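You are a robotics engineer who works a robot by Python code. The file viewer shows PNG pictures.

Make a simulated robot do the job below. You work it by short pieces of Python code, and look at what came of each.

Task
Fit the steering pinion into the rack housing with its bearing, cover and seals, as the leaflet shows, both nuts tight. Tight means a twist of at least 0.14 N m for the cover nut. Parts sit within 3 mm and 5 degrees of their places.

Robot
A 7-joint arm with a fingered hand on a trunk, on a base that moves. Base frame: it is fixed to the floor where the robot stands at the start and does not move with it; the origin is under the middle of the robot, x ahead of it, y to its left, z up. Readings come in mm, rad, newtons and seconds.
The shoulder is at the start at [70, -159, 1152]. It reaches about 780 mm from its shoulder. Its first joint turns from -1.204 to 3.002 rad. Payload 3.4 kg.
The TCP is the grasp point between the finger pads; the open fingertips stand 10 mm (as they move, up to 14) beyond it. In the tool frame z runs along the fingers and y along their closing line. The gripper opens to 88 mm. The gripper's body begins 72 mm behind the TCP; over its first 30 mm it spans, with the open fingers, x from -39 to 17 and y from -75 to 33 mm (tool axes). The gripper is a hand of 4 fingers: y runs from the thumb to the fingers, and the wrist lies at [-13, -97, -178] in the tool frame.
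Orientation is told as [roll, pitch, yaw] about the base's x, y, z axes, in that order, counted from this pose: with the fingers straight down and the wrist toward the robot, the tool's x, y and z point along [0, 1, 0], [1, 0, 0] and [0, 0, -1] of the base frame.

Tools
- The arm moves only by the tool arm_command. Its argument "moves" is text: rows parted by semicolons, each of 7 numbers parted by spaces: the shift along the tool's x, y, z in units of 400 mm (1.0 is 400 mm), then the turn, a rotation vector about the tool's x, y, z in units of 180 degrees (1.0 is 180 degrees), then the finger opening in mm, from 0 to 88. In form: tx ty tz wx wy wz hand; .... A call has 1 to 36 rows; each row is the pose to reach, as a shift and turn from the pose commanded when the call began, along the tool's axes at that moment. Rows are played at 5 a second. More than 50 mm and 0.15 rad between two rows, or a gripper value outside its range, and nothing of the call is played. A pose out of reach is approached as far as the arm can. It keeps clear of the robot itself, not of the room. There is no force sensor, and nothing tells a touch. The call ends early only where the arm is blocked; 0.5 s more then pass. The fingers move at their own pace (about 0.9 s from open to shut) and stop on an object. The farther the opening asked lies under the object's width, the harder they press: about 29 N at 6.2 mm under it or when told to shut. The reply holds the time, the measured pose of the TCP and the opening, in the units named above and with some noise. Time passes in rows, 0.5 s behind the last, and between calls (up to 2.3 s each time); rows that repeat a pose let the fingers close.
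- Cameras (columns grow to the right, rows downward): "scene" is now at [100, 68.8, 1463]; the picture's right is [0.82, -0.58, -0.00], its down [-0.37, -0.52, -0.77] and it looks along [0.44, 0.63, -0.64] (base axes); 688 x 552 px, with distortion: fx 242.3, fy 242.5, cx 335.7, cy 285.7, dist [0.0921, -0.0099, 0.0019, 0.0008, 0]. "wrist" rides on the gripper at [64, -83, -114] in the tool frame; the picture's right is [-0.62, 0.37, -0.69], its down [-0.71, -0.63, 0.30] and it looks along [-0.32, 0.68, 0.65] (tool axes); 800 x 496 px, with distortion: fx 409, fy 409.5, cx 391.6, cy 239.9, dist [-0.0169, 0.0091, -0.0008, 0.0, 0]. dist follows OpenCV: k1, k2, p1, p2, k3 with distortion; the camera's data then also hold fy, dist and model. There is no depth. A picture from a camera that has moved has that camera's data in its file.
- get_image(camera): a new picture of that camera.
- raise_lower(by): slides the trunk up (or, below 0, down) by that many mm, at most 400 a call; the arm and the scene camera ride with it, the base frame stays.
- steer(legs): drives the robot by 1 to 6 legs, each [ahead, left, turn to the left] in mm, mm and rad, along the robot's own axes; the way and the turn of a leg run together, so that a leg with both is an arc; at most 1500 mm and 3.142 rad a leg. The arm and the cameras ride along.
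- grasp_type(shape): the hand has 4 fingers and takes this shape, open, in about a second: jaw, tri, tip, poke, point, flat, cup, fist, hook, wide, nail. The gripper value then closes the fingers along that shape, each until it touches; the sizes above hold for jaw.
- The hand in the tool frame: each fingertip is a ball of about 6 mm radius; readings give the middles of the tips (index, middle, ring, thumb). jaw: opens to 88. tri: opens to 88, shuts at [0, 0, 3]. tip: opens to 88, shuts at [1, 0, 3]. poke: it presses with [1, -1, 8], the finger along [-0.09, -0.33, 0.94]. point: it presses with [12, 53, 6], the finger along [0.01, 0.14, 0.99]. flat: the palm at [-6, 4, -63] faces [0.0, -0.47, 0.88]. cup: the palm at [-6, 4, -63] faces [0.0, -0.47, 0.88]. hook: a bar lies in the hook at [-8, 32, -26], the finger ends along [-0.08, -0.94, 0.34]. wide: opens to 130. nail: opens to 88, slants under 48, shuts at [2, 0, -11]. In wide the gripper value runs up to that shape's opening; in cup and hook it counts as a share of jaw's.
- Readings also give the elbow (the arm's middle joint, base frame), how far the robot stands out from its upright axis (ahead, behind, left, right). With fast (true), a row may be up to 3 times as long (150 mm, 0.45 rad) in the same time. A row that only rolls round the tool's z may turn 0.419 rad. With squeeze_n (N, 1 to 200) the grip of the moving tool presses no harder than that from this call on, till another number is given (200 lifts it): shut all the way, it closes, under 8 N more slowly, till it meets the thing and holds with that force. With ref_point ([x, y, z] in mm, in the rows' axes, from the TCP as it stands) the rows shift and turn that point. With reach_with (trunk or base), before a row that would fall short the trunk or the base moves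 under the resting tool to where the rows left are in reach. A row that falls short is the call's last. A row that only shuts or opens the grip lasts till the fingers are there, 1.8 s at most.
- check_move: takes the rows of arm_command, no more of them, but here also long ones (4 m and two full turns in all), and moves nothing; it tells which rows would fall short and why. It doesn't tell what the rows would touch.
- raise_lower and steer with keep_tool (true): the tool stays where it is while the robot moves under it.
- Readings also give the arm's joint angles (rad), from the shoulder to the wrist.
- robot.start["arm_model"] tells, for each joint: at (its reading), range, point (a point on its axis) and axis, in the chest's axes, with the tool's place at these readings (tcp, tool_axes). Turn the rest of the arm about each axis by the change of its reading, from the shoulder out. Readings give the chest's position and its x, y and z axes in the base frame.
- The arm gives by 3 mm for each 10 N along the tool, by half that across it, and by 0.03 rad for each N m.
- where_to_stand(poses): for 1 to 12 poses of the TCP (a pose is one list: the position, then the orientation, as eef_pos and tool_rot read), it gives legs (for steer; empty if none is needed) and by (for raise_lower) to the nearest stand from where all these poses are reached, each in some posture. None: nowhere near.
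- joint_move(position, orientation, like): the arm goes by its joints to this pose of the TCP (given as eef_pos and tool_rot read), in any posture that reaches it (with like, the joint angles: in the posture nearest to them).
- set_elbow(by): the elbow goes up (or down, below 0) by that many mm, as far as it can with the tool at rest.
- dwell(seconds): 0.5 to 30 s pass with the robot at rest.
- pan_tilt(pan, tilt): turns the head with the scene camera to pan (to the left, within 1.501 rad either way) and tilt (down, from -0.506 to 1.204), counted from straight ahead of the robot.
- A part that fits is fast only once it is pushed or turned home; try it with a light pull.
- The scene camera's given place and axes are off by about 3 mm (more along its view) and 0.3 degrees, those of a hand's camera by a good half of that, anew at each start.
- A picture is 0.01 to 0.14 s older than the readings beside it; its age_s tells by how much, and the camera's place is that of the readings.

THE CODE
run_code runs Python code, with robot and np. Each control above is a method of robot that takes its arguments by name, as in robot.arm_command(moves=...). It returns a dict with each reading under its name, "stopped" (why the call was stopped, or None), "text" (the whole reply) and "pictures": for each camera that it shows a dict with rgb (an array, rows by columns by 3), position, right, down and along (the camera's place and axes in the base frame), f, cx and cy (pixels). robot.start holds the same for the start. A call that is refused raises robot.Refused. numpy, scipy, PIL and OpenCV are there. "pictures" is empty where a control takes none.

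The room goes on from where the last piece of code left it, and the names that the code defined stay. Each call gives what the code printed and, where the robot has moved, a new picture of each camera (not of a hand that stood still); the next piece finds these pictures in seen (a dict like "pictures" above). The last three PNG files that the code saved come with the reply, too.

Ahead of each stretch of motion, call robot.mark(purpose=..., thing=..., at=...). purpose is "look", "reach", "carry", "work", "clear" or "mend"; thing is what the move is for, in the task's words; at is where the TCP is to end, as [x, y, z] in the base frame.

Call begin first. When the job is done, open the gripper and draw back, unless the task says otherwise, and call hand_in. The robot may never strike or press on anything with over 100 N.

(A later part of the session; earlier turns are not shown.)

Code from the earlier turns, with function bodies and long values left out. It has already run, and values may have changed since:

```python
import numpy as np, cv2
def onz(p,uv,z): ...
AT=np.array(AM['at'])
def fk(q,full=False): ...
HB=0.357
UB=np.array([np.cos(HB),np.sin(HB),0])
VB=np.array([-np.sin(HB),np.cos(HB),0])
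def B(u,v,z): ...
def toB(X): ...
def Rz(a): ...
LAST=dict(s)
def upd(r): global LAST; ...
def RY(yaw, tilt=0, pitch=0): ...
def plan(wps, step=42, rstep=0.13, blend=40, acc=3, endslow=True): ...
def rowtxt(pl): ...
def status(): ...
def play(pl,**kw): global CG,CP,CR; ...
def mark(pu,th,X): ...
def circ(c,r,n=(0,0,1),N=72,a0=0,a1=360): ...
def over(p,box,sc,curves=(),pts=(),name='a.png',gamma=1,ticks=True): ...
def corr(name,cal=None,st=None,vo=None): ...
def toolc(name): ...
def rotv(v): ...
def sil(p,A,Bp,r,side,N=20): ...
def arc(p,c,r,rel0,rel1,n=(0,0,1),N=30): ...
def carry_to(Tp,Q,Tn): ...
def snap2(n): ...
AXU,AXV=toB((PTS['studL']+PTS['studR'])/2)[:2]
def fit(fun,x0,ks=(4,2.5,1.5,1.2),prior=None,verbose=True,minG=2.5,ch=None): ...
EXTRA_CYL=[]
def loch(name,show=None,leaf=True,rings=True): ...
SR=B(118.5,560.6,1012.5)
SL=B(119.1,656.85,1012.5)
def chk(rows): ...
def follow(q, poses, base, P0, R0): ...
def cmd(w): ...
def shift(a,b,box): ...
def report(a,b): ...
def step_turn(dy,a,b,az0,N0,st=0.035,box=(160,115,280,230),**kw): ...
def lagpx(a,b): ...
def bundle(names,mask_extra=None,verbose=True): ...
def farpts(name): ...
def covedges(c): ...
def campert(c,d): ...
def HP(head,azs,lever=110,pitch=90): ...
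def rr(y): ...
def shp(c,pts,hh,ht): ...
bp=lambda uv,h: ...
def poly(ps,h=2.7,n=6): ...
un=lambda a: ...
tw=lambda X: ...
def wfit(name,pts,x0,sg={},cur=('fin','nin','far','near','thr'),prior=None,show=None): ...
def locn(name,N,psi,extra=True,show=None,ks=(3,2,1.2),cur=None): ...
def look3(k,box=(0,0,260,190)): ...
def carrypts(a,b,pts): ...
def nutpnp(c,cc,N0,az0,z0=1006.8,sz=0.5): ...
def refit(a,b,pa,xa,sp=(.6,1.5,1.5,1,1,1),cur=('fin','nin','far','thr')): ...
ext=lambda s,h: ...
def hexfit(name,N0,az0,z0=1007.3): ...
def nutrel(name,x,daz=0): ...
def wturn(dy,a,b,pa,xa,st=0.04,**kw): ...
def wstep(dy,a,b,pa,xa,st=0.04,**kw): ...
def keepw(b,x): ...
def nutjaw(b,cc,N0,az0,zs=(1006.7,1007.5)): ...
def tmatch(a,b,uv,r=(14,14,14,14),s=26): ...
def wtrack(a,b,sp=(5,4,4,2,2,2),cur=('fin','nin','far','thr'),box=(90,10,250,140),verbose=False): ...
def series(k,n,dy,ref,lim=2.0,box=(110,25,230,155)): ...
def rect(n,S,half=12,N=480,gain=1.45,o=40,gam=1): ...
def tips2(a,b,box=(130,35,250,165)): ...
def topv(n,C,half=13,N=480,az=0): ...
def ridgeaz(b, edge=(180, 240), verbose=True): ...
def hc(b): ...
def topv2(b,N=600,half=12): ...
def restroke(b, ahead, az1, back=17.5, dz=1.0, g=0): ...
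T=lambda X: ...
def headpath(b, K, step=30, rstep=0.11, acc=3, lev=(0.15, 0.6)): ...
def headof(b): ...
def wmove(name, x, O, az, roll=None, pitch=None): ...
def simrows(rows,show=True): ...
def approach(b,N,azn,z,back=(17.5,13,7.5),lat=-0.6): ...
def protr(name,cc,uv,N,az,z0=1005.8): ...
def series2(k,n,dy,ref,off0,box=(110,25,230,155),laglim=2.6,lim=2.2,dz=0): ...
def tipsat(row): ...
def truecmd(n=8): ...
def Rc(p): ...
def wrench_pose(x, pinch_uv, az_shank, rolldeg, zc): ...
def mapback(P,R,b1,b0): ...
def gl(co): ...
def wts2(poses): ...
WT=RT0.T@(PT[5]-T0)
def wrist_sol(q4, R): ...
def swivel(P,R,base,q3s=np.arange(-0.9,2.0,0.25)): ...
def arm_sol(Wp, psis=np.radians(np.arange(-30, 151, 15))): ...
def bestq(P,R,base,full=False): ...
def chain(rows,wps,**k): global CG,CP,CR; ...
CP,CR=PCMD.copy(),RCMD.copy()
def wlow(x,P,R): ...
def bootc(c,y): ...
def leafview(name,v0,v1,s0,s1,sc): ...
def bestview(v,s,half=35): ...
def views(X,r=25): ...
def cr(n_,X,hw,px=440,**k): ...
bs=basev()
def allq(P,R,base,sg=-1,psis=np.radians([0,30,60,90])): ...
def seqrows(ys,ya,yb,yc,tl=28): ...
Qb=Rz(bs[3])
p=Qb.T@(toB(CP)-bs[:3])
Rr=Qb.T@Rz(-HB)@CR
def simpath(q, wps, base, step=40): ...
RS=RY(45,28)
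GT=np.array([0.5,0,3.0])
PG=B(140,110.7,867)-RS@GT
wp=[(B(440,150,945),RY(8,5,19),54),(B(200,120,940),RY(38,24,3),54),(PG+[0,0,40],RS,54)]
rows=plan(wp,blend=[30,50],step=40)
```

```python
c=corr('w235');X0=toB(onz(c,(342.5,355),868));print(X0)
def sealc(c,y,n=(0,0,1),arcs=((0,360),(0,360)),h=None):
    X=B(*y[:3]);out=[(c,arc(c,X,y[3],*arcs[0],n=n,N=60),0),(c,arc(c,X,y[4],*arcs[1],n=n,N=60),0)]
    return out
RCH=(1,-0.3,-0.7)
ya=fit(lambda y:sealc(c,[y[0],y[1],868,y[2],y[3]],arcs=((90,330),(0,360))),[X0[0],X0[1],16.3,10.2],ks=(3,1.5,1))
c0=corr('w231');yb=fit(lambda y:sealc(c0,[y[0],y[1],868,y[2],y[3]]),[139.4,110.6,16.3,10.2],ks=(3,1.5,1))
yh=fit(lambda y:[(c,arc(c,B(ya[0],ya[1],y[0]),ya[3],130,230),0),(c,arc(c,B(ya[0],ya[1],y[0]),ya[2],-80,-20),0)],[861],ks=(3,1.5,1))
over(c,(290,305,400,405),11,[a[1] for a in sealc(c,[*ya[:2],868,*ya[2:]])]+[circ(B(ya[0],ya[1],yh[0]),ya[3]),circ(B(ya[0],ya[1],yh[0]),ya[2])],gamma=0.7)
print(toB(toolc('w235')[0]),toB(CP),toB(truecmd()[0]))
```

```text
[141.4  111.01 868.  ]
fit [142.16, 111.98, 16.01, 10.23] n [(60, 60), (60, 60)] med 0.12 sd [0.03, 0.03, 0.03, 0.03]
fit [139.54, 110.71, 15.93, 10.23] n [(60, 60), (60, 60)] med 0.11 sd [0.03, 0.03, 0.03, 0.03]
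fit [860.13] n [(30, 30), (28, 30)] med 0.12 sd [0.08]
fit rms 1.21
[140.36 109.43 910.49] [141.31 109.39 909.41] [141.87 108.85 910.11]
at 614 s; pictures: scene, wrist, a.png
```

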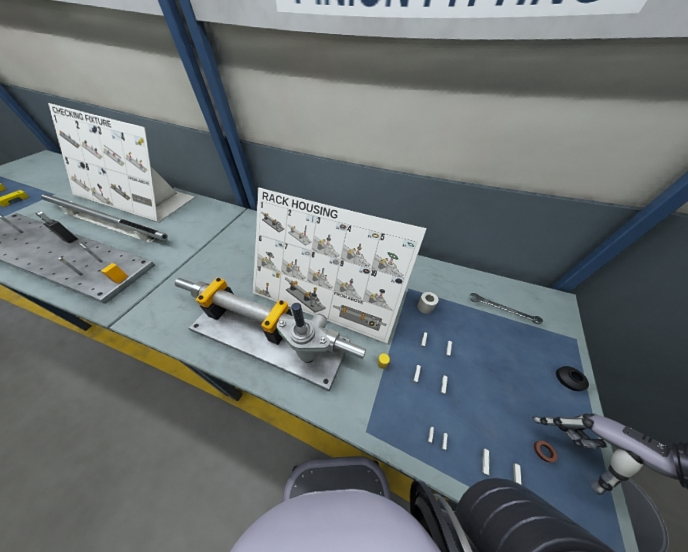

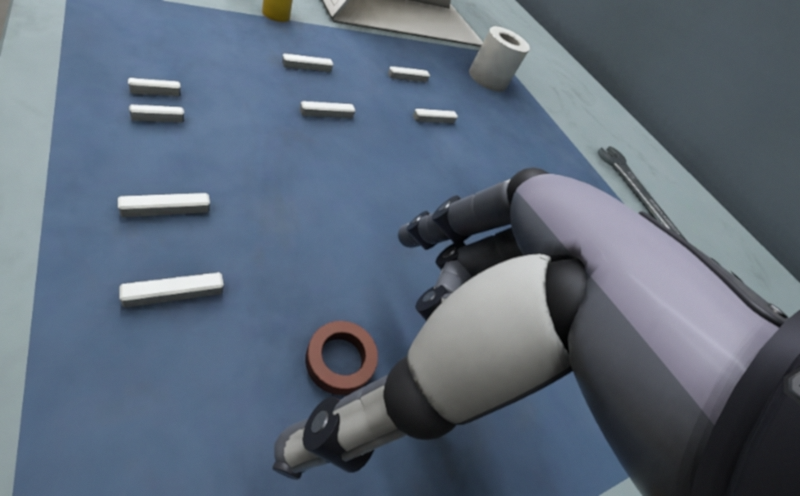

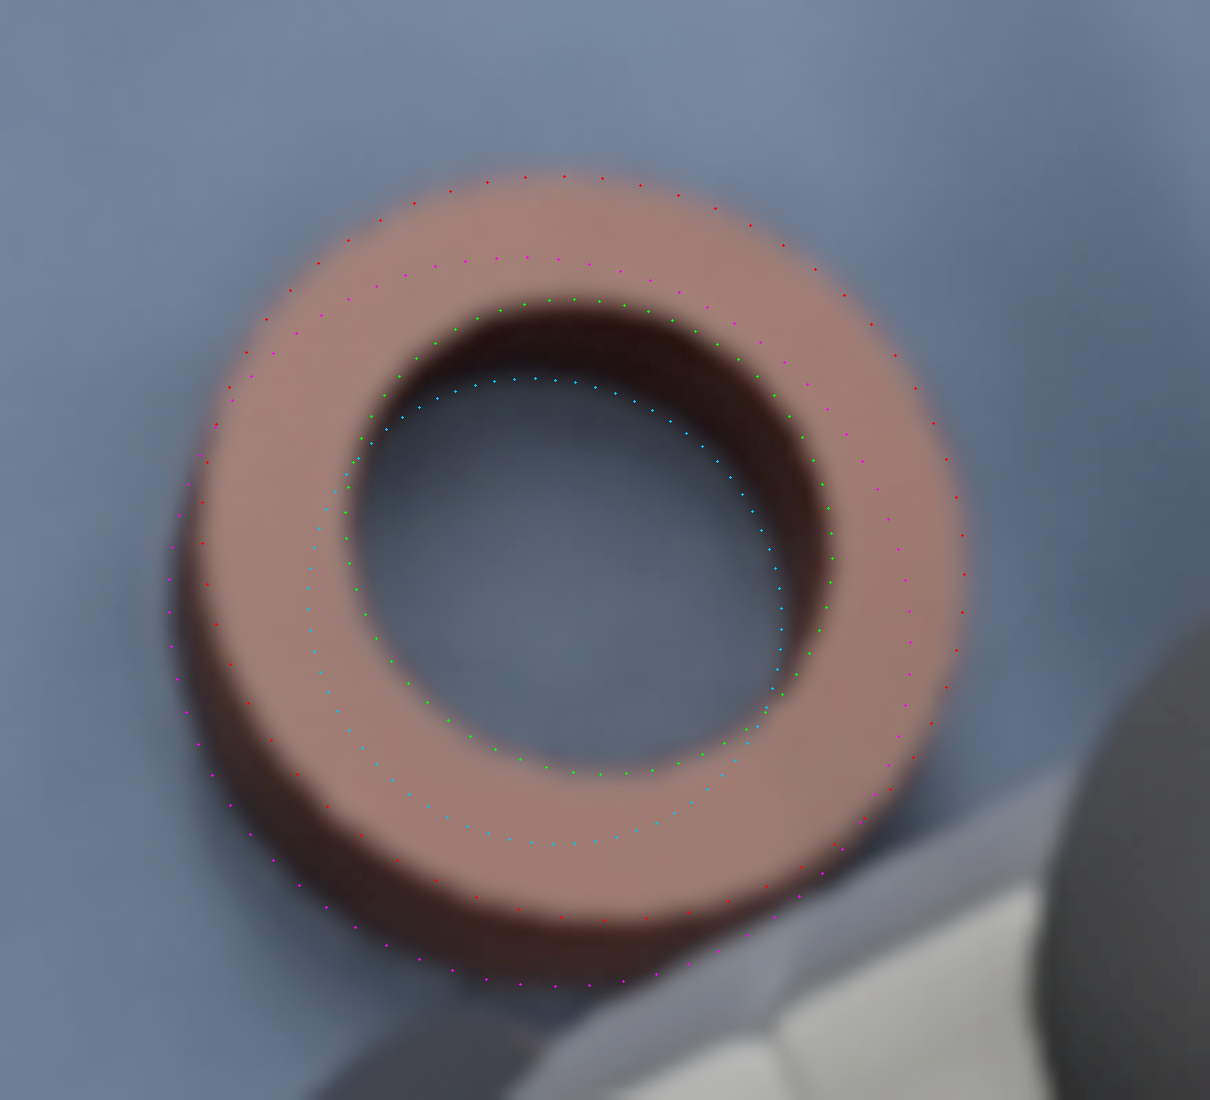

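```python
P,R=toolc('w235');dd=B(ya[0],ya[1],866.3)-(P+R@np.array([0.5,-0.4,2.8]));print(dd@UB,dd@VB,dd[2]);P1=CP+dd
rows=[(CP+dd*np.array([a,a,b_]),CR.copy(),g_) for a,b_,g_ in ((0.5,0.15,70),(1,0.45,52),(1,0.72,46),(1,0.9,46),(1,1,46))]
print(robot.check_move(moves=rowtxt(rows))['text'].split('\nfingertips')[0])
mark('reach','seal',P1);r=play(rows);snap2('236');print(LAST['fingertips'])
c=corr('w236');P,R=toolc('w236')
y=fit(lambda y:sealc(c,[*y,16.0,10.22],arcs=((90,330),(0,360))),[ya[0],ya[1],868],ks=(4,2,1));print('seal top centre in tool',R.T@(B(*y)-P),'tips',[(toB(P+R@np.array(a))-y).round(1) for a in (LAST['fingertips'][0],LAST['fingertips'][3])])
over(c,(270,210,450,420),6,[a[1] for a in sealc(c,[*y,16,10.22])],gamma=0.7)
```

```text
3.317789917567009 1.5897769064854486 -41.94575986075802
every row is in reach
t 617.8 tcp [143.56 109.33 870.1 ] meas-cmd [-1.07 -1.66  2.63] rot [-0.001, -0.0047, 0.0016] w 44.5 q [1.84, 2.435, 1.11, 1.822, -1.035, -1.314, -0.906] chest z 1155.9
[[0.2, 28.7, 2.3], [-7.3, -3.0, -39.1], [-20.4, -6.4, -47.1], [1.1, -28.8, 2.2]]
fit [141.81, 112.47, 868.49] n [(60, 60), (60, 60)] med 0.12 sd [0.09, 0.1, 0.2]
seal top centre in tool [ 2.19 -0.99  2.64] tips [array([22.3, 19.7, -0.5]), array([-18.8, -20.6,  -0.2])]
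at 618 s; pictures: scene, wrist, a.png
```

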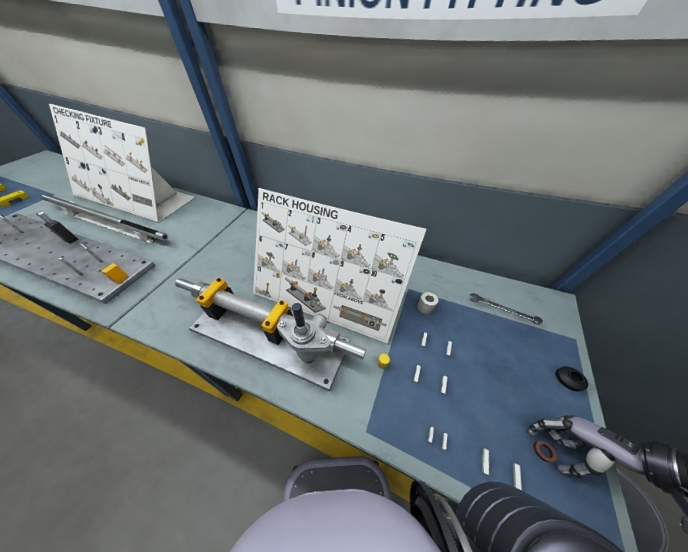

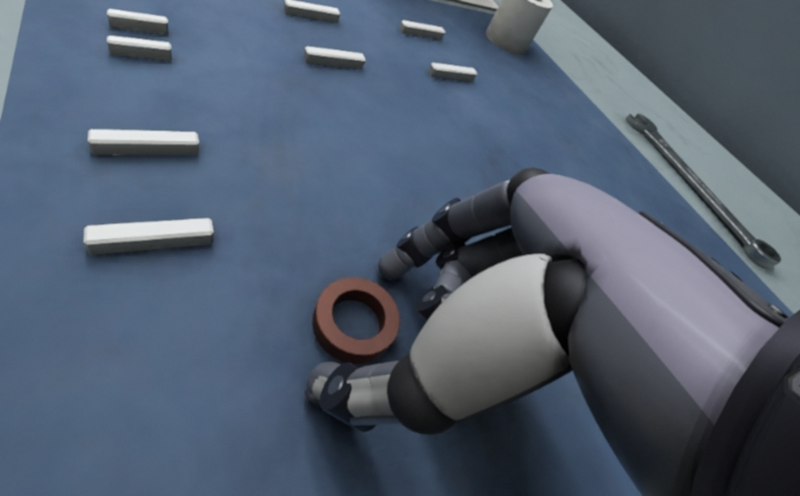

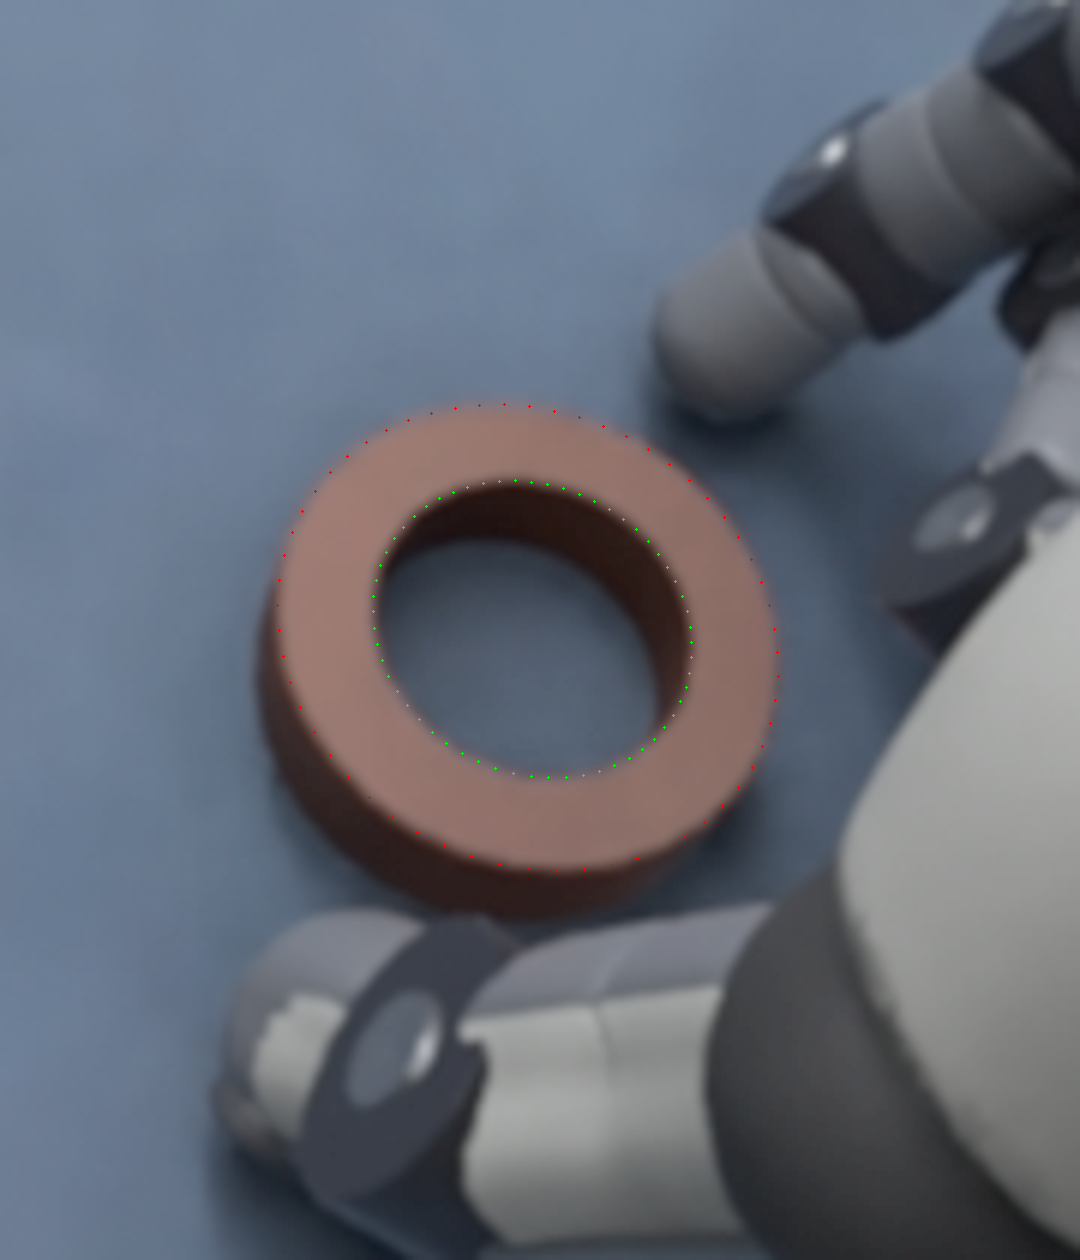

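```python
P1=CP-1.6*UB+0.5*VB+[0,0,0.9]
mark('reach','seal',P1);r=play([(P1,CR.copy(),38)]);r=play([(P1,CR.copy(),0)],squeeze_n=7);snap2('237');print(LAST['fingertips'])
def sealfit(name,X0,n0=(0,0,1),arcs=((80,300),(0,360)),box=(280,220,440,420),ks=(4,2,1),free=True,r=(16.0,10.22)):
    c=corr(name);P,R=toolc(name);n0=np.array(n0,float);e1=np.cross(n0,UB);e1/=np.linalg.norm(e1);e2=np.cross(e1,n0)
    nn=lambda y:(n0+y[3]/57.3*e2+y[4]/57.3*e1)/np.linalg.norm(n0+y[3]/57.3*e2+y[4]/57.3*e1)
    fn_=lambda y:sealc(c,[*y[:3],*r],n=nn(y),arcs=arcs)
    y=fit(fn_,[*toB(X0),0,0],ks=ks,prior=lambda y:y[3:]*(0.02 if free else 5));X=B(*y[:3]);n=nn(y)
    print('centre',toB(X),'in tool',(R.T@(X-P)).round(2),'normal (bench, deg)',np.degrees(Rz(-HB)@n)[:2].round(1))
    if box: over(c,box,min(1300/(box[2]-box[0]),1100/(box[3]-box[1])),[a[1] for a in fn_(y)],gamma=0.7)
    return X,n
Xs,ns=sealfit('w237',B(*y))
```

```text
t 618.7 tcp [140.14 110.17 870.3 ] meas-cmd [-2.89 -1.31  1.93] rot [-0.001, -0.0047, 0.0016] w 31.8 q [1.801, 2.431, 1.121, 1.833, -1.009, -1.295, -0.918] chest z 1153.6
t 619.5 tcp [141.68 110.88 869.6 ] meas-cmd [-1.34 -0.6   1.23] rot [0.0034, -0.0045, 0.0016] w 29.0 q [1.801, 2.431, 1.121, 1.834, -1.007, -1.295, -0.92] chest z 1153.6
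[[-0.2, 19.0, 3.1], [-6.7, -2.4, -47.0], [-21.8, -4.2, -52.8], [0.8, -20.9, 1.4]]
fit [138.95, 113.0, 867.66, -0.36, 0.0] n [(55, 60), (60, 60)] med 0.11 sd [0.14, 0.15, 0.32, 0.41, 0.36]
centre [138.95 113.   867.66] in tool [1.67 0.24 2.74] normal (bench, deg) [-0.4  0. ]
at 620 s; pictures: scene, wrist, a.png
```

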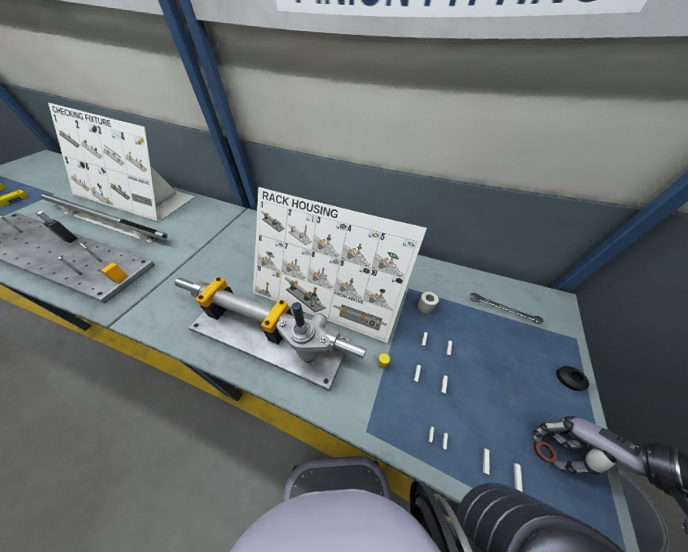

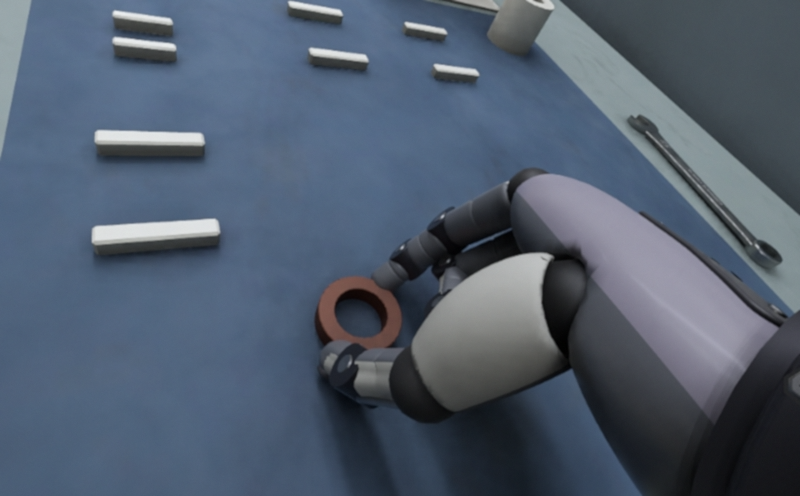

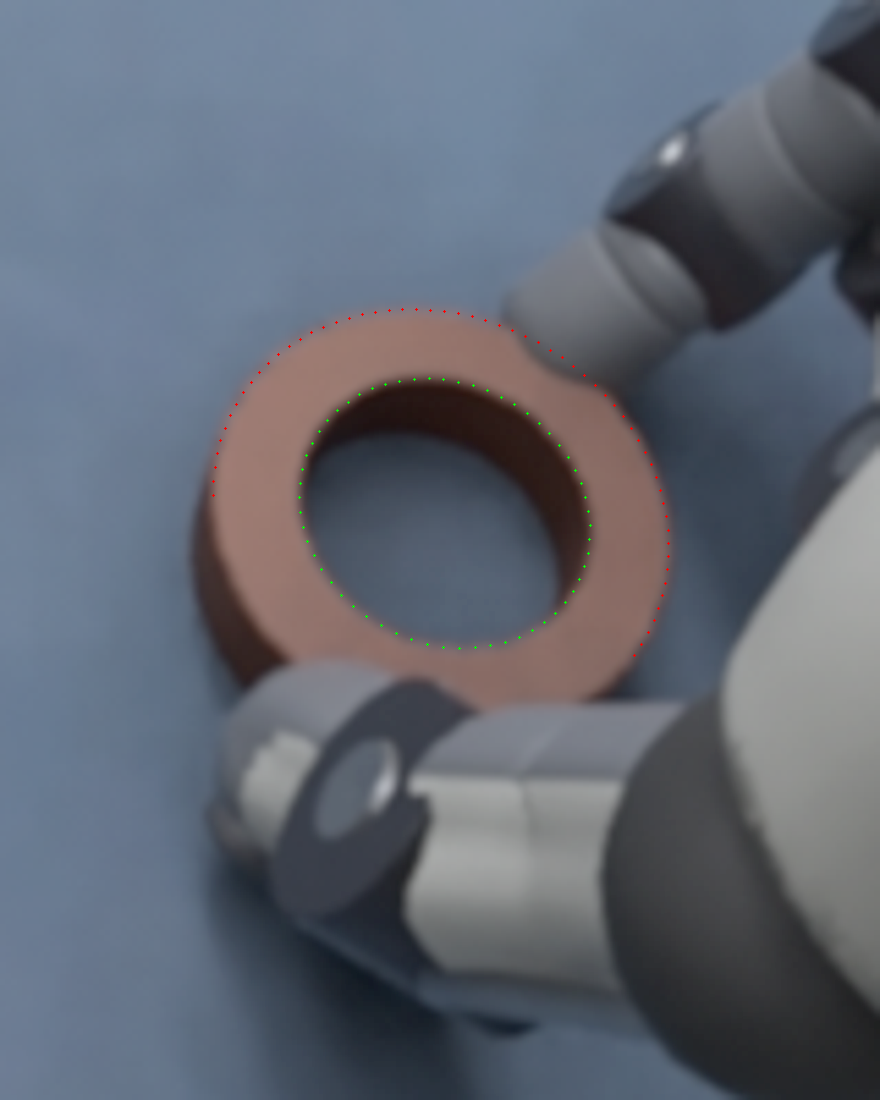

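```python
P0_=CP.copy();rows=[(P0_+[0,0,z_],CR.copy(),0) for z_ in (3,8,15,22,26)]
mark('carry','seal',rows[-1][0]);r=play(rows);snap2('238');print(LAST['fingertips'])
P,R=toolc('w238');Xs,ns=sealfit('w238',P+R@np.array([1.67,0.24,2.74]),ks=(6,3,1.5,1))
```

```text
t 621.7 tcp [142.78 109.83 894.1 ] meas-cmd [-0.24 -1.65 -0.27] rot [0.0025, -0.0041, -0.0004] w 29.9 q [1.702, 2.421, 1.206, 1.871, -0.935, -1.285, -0.904] chest z 1153.5
[[0.0, 20.2, 3.0], [-7.5, -2.9, -45.5], [-20.8, -5.9, -52.1], [0.8, -20.9, 1.4]]
fit [141.75, 113.38, 893.31, -0.46, 0.76] n [(56, 60), (60, 60)] med 0.12 sd [0.13, 0.14, 0.3, 0.37, 0.35]
centre [141.75 113.38 893.31] in tool [1.5  0.25 2.39] normal (bench, deg) [-0.5  0.8]
at 622 s; pictures: scene, wrist, a.png
```

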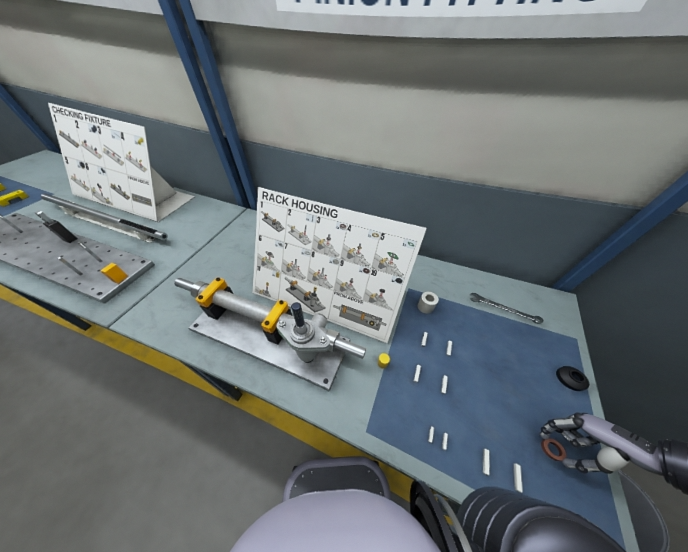

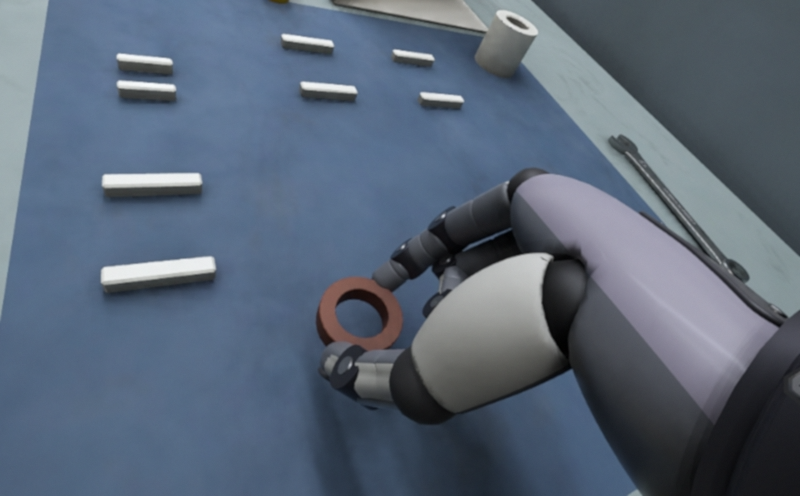

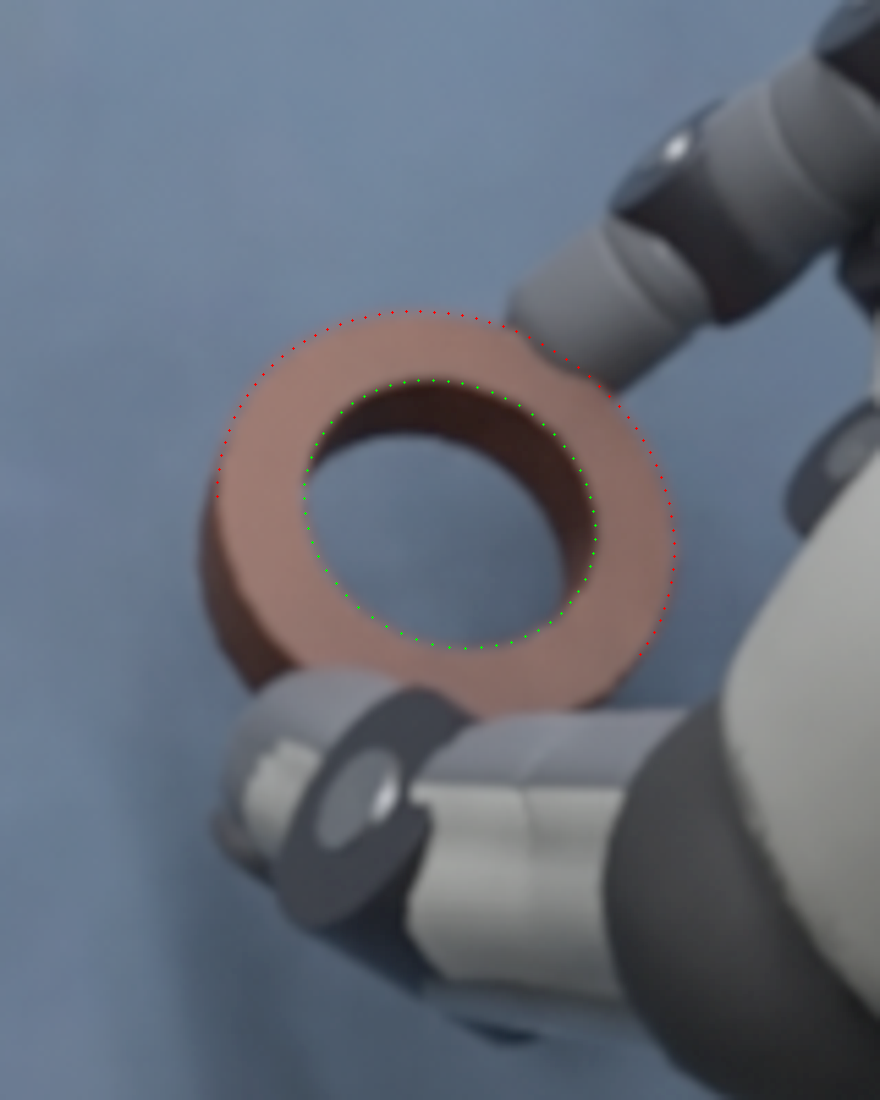

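```python
P,R=toolc('w238');ST=R.T@(Xs-P);RA=RY(80,28)
xh=Rz(HB+np.radians(170))[:,0];yh_=Rz(HB+np.radians(80))[:,0]
PA0=B(AXU,AXV,1121)-20*xh-24*yh_-RA@ST
wp=[(B(150,150,960),RY(49,28),0),(B(165,400,1100),RY(68,28),0),(PA0,RA,0)]
rows=plan(wp,blend=[30,100],step=38,acc=4);print(len(rows),toB(PA0),robot.check_move(moves=rowtxt(rows))['text'].split('\nfingertips')[0])
print(robot.check_move(moves=rowtxt(rows+[(B(AXU,AXV,1118)-RA@ST,RA,0),(B(AXU,AXV,1012)-RA@ST,RA,0)]))['text'].split('\nfingertips')[0])
simrows(rows[::2])
```

```text
18 [ 136.65  580.96 1122.41] every row is in reach
every row is in reach
[144. 116. 902.] [366 305 319 288 140   0] [ 1.69  2.42  1.23  1.89 -0.93 -1.29 -0.88]
[148. 139. 941.] [366 305 299 273 179   0] [ 1.66  2.41  1.35  1.99 -0.91 -1.33 -0.77]
[153. 195. 985.] [366 305 249 244 217   0] [ 1.66  2.35  1.48  2.15 -0.88 -1.33 -0.59]
[ 156.  258. 1021.] [316 305 196 225 222   0] [ 1.66  2.22  1.59  2.27 -0.86 -1.29 -0.39]
[ 160.  321. 1056.] [265 305 156 228 230   0] [ 1.67  2.    1.7   2.32 -0.85 -1.24 -0.18]
[ 161.  387. 1086.] [219 305 138 199 235   0] [ 1.68  1.73  1.8   2.31 -0.87 -1.2   0.03]
[ 155.  457. 1106.] [184 274 148 132 235   0] [ 1.69  1.43  1.84  2.26 -0.94 -1.15  0.21]
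[ 145.  528. 1116.] [169 221 162  65 235   0] [ 1.7   1.13  1.83  2.16 -1.02 -1.11  0.33]
[ 138.  572. 1121.] [169 193 170  30 235   0] [ 1.72  0.95  1.81  2.06 -1.06 -1.09  0.37]
at 622 s; pictures: scene, wrist
```

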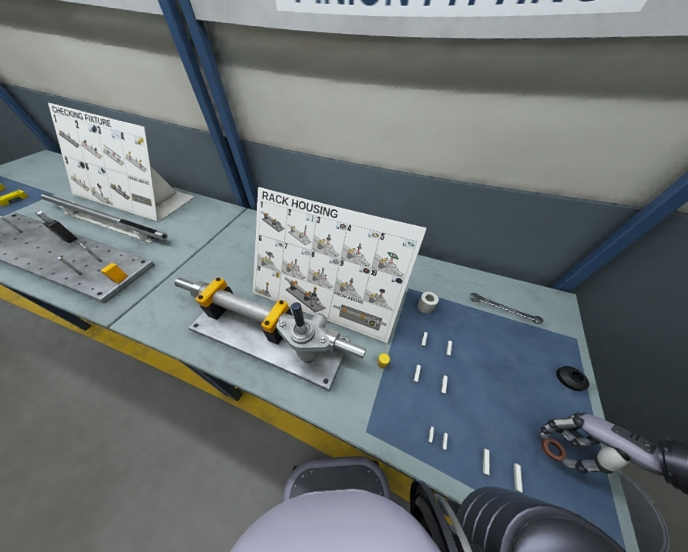

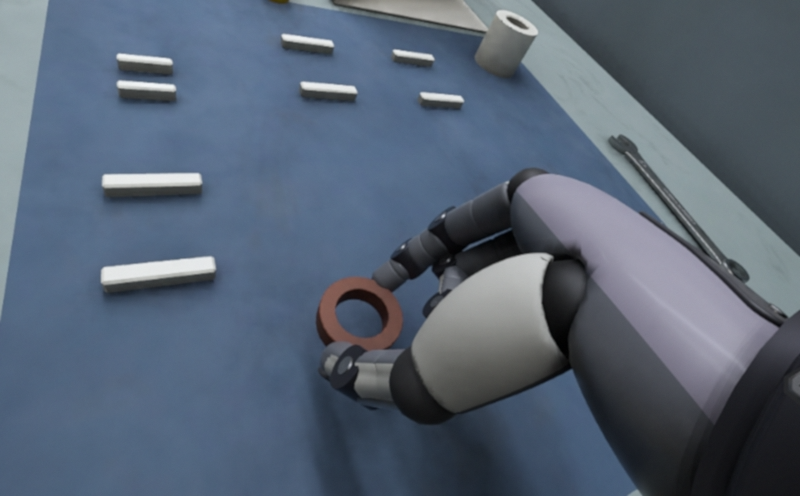

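```python
mark('carry','seal',rows[-1][0]);r=play(rows);snap2('239');print(LAST['fingertips'],toB(LAST['elbow']),[l for l in r['text'].split('\n') if 'reach' in l])
P,R=toolc('w239');Xs,ns=sealfit('w239',P+R@ST,ks=(5,3,1.5,1),box=None)
c=corr('w239');over(c,(200,170,460,420),4.5,[circ(B(AXU,AXV,1098.4),8.75),circ(B(AXU,AXV,1014.5),22.2),circ(Xs,16),circ(SR,3.2),circ(SL,3.2)],gamma=0.7)
```

```text
t 626.2 tcp [ 138.66  581.51 1123.5 ] meas-cmd [2.01 0.54 1.09] rot [-0.0009, -0.0009, 0.0017] w 30.5 q [1.777, 0.918, 1.742, 2.042, -1.03, -1.065, 0.347] chest z 1154.4
[[0.0, 20.2, 3.0], [-7.1, -2.3, -45.7], [-20.8, -5.9, -52.1], [0.8, -20.9, 1.4]] [ 200.49  184.15 1199.3 ] []
fit [134.69, 581.54, 1121.83, -0.47, 0.6] n [(47, 60), (57, 60)] med 0.16 sd [0.04, 0.23, 0.36, 0.43, 0.42]
centre [ 134.69  581.54 1121.83] in tool [ 1.72 -0.3   1.63] normal (bench, deg) [-0.5  0.6]
at 626 s; pictures: scene, wrist, a.png
```

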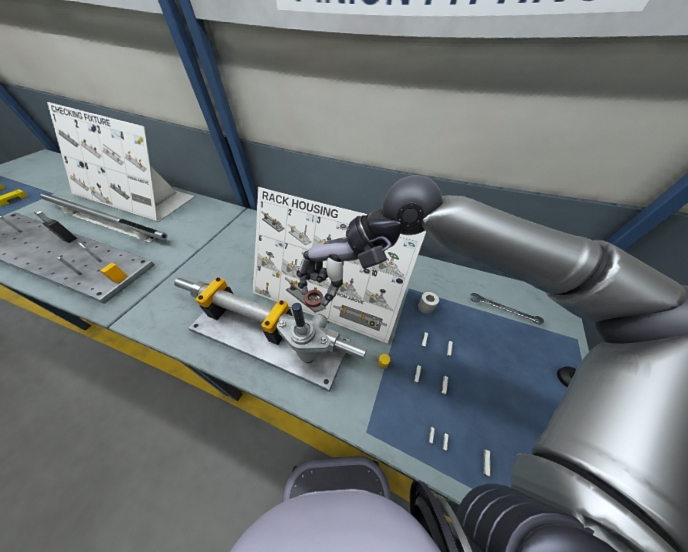

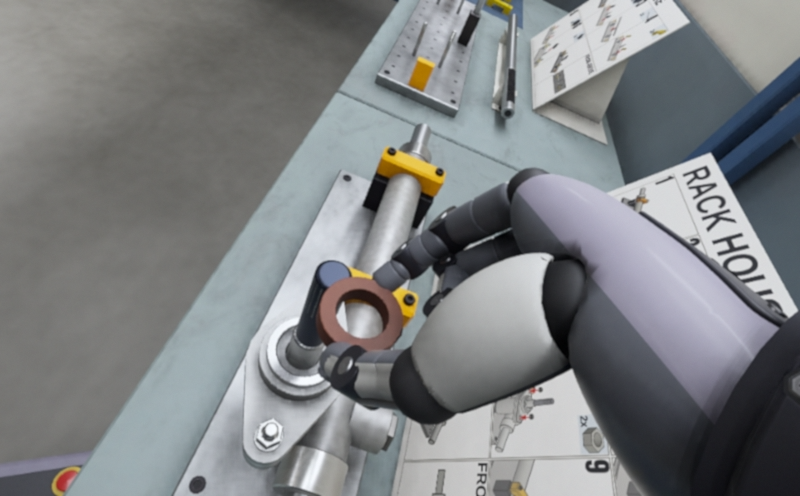

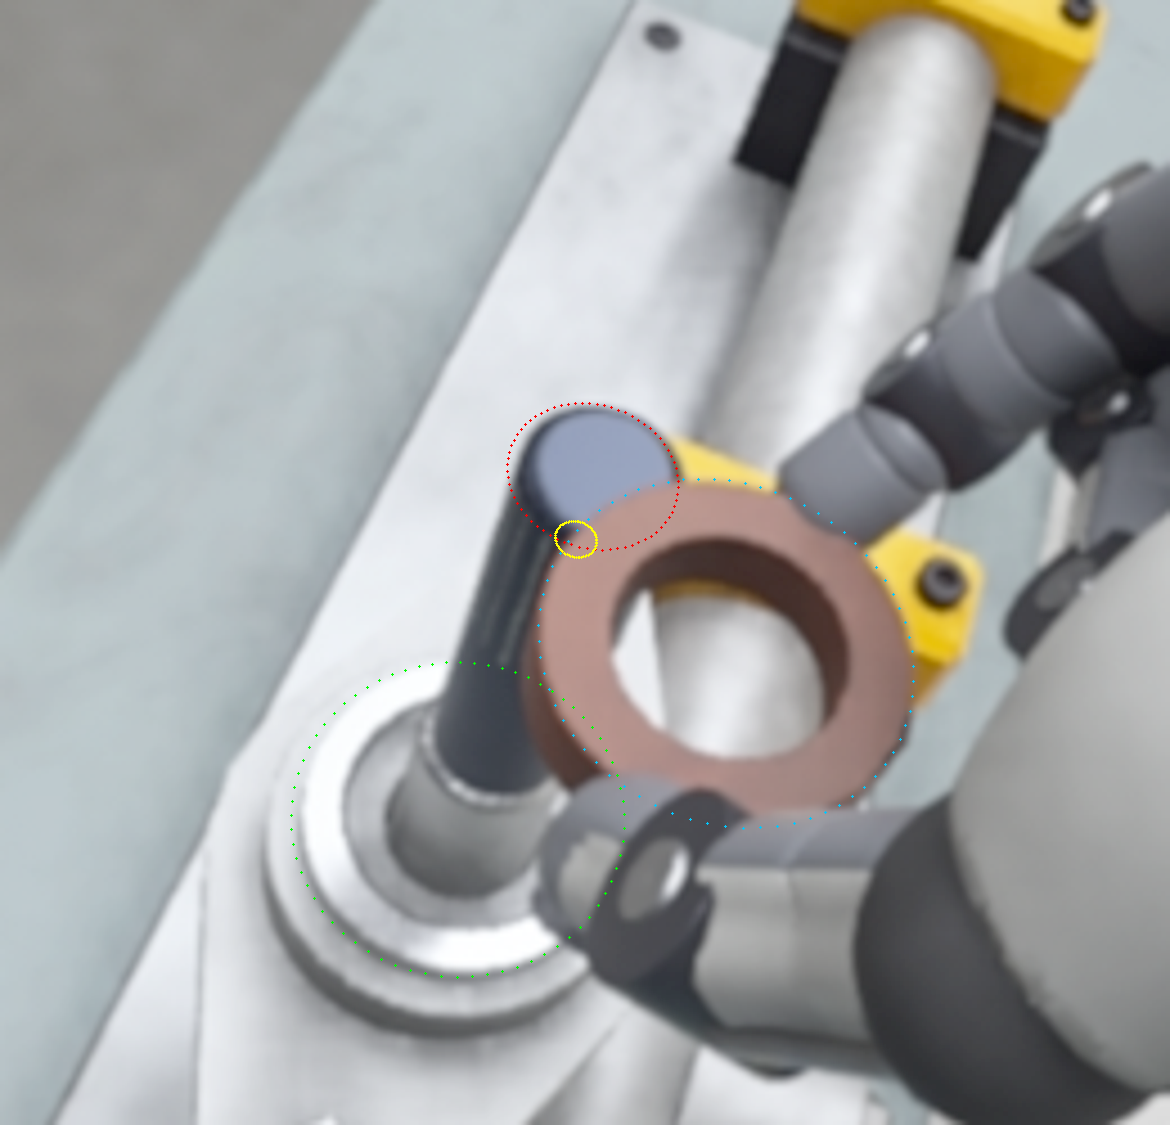

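```python
print(EXTRA_CYL)
loch('w239',leaf=False,show=(230,240,420,480))
c=corr('w239')
def shaftc(c,y):
    T=B(*y[:3]);return [(c,arc(c,T,y[3],100,300,N=40),0),(c,sil(c,B(y[0],y[1],1045),T-[0,0,4],8.75,1),0),(c,sil(c,B(y[0],y[1],1045),T-[0,0,4],8.75,-1),0)]
over(c,(290,245,370,345),11,[a[1] for a in shaftc(c,[AXU,AXV,1098.4,7.2])],name='b.png',gamma=0.7)
print(tmatch('w238','w239',(360,300),(12,12,12,5)))
```

```text
[]
loch w239 shift [ 0.84  0.88 -0.54] pts 226 tool [ 136.15  580.57 1123.  ] off [-0.5  -0.39  0.59]
[0.15 0.43 0.77]
at 626 s; pictures: a.png, b.png
```

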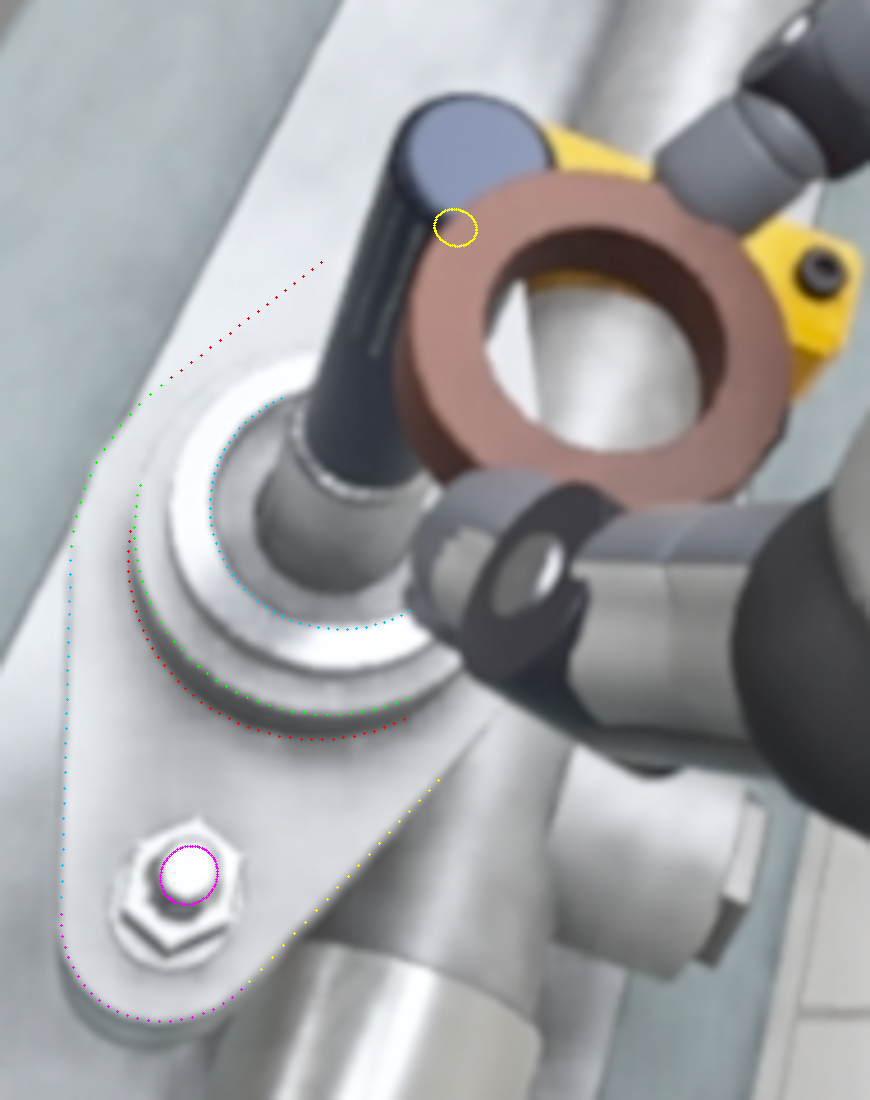

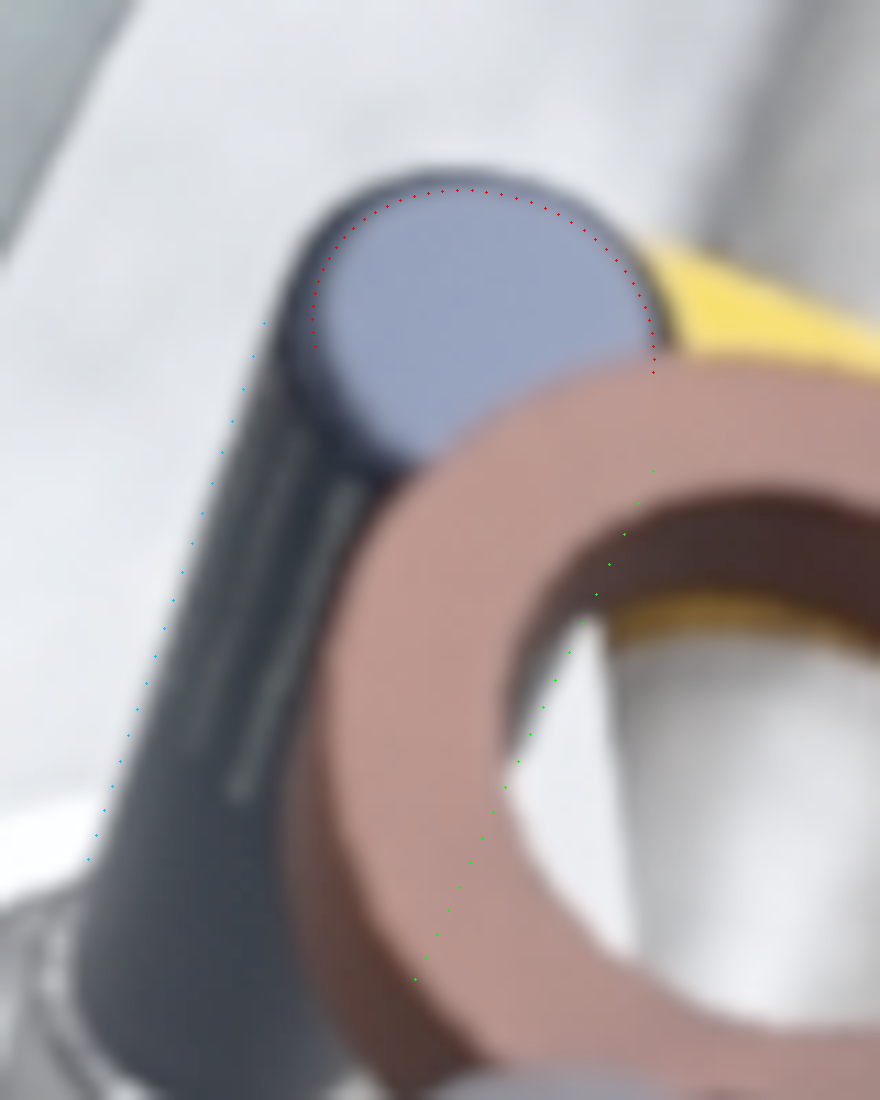

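```python
P,R=toolc('w239');ST=np.array([1.6,0.0,2.1]);Xs=P+R@ST;print(toB(Xs))
Q_=rotv(np.cross(ns,[0,0,1])*0.7);p1,R1=carry_to(Xs,Q_,B(AXU,AXV,1112))
rows=plan([(p1,R1,0)],step=13,acc=2)+[(p1+[0,0,-z_],R1,0) for z_ in (2,5,9,14,21,31,43,54,61,64)]
chk(rows);mark('carry','seal',rows[-1][0]);r=play(rows);snap2('240');print(LAST['fingertips'])
loch('w240',leaf=False);P,R=toolc('w240');Xs,ns=sealfit('w240',P+R@ST,ks=(5,3,1.5,1),box=(260,180,460,440),arcs=((60,130),(-100,100)))
```

```text
[ 133.78  580.98 1121.89]
14 every row is in reach
t 629.4 tcp [ 121.54  608.28 1049.5 ] meas-cmd [-0.08 -0.44  1.  ] rot [0.0027, 0.0008, 0.0018] w 30.5 q [1.634, 0.86, 1.644, 2.107, -1.241, -0.887, 0.398] chest z 1156.2
[[-0.1, 19.3, 3.0], [-7.1, -2.3, -45.7], [-20.8, -5.9, -52.1], [0.8, -20.9, 1.4]]
loch w240 shift [ 0.43  0.36 -0.59] pts 180 tool [ 120.41  608.21 1050.25] off [-1.21 -0.51  1.76]
fit [118.05, 608.62, 1049.25, 0.45, 0.62] n [(51, 60), (50, 60)] med 0.11 sd [0.07, 0.23, 0.41, 0.63, 0.79]
centre [ 118.05  608.62 1049.25] in tool [ 1.63 -0.01  2.03] normal (bench, deg) [0.4 0.6]
at 629 s; pictures: scene, wrist, a.png
```

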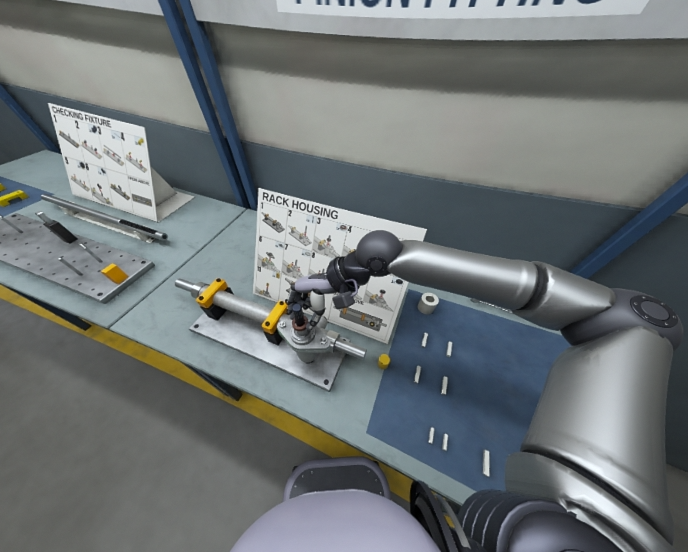

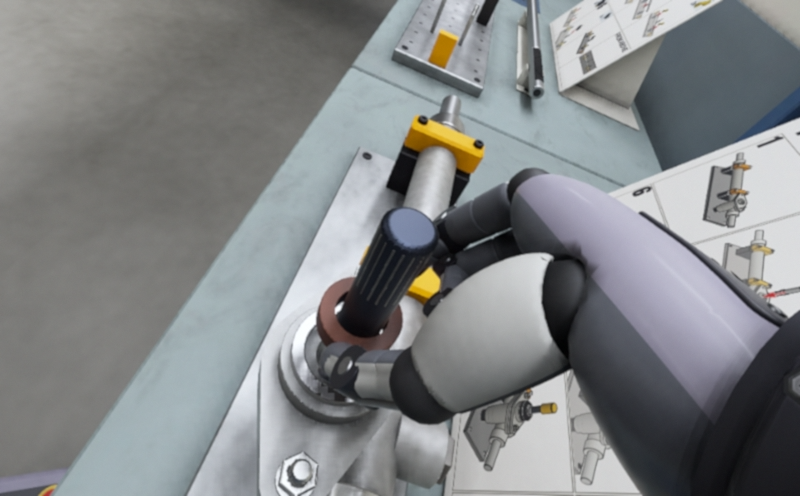

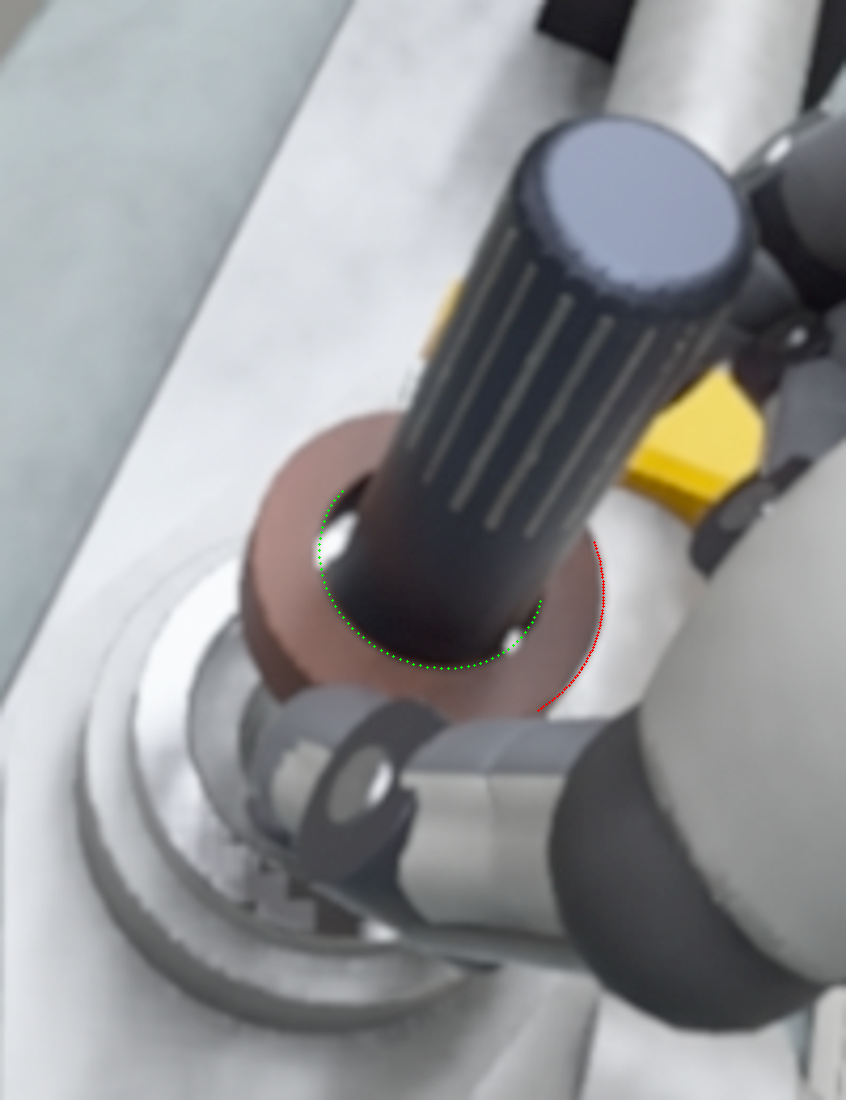

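```python
p1=CP+(AXU-toB(Xs)[0])*UB+(AXV-toB(Xs)[1])*VB
rows=[(p1+[0,0,-z_],CR.copy(),0) for z_ in (1.5,3.5,5.5,7.5,10.5,15,20,24,26.5)]
mark('carry','seal',rows[-1][0]);r=play(rows);snap2('241');print(LAST['fingertips'])
loch('w241',leaf=False);P,R=toolc('w241');Xs,ns=sealfit('w241',P+R@ST,ks=(5,3,1.5,1),box=(270,140,490,420),arcs=((60,130),(-100,100)))
```

```text
t 631.8 tcp [ 125.22  608.72 1023.9 ] meas-cmd [ 2.91 -0.12  1.9 ] rot [0.005, -0.0008, -0.0003] w 28.5 q [1.6, 0.866, 1.599, 2.112, -1.283, -0.838, 0.375] chest z 1157.8
[[-0.3, 16.7, 2.0], [-7.1, -2.3, -45.7], [-20.8, -5.9, -52.1], [1.2, -17.9, 2.0]]
loch w241 shift [0.21 0.44 0.45] pts 164 tool [ 122.8   608.38 1024.64] off [ 0.49 -0.47  2.65]
fit [119.89, 602.01, 1033.6, 9.44, 4.37] n [(25, 60), (18, 60)] med 0.09 sd [0.16, 0.53, 1.03, 1.2, 1.19]
centre [ 119.89  602.01 1033.6 ] in tool [ 5.83 -6.68 -7.11] normal (bench, deg) [9.3 4.3]
at 632 s; pictures: scene, wrist, a.png
```

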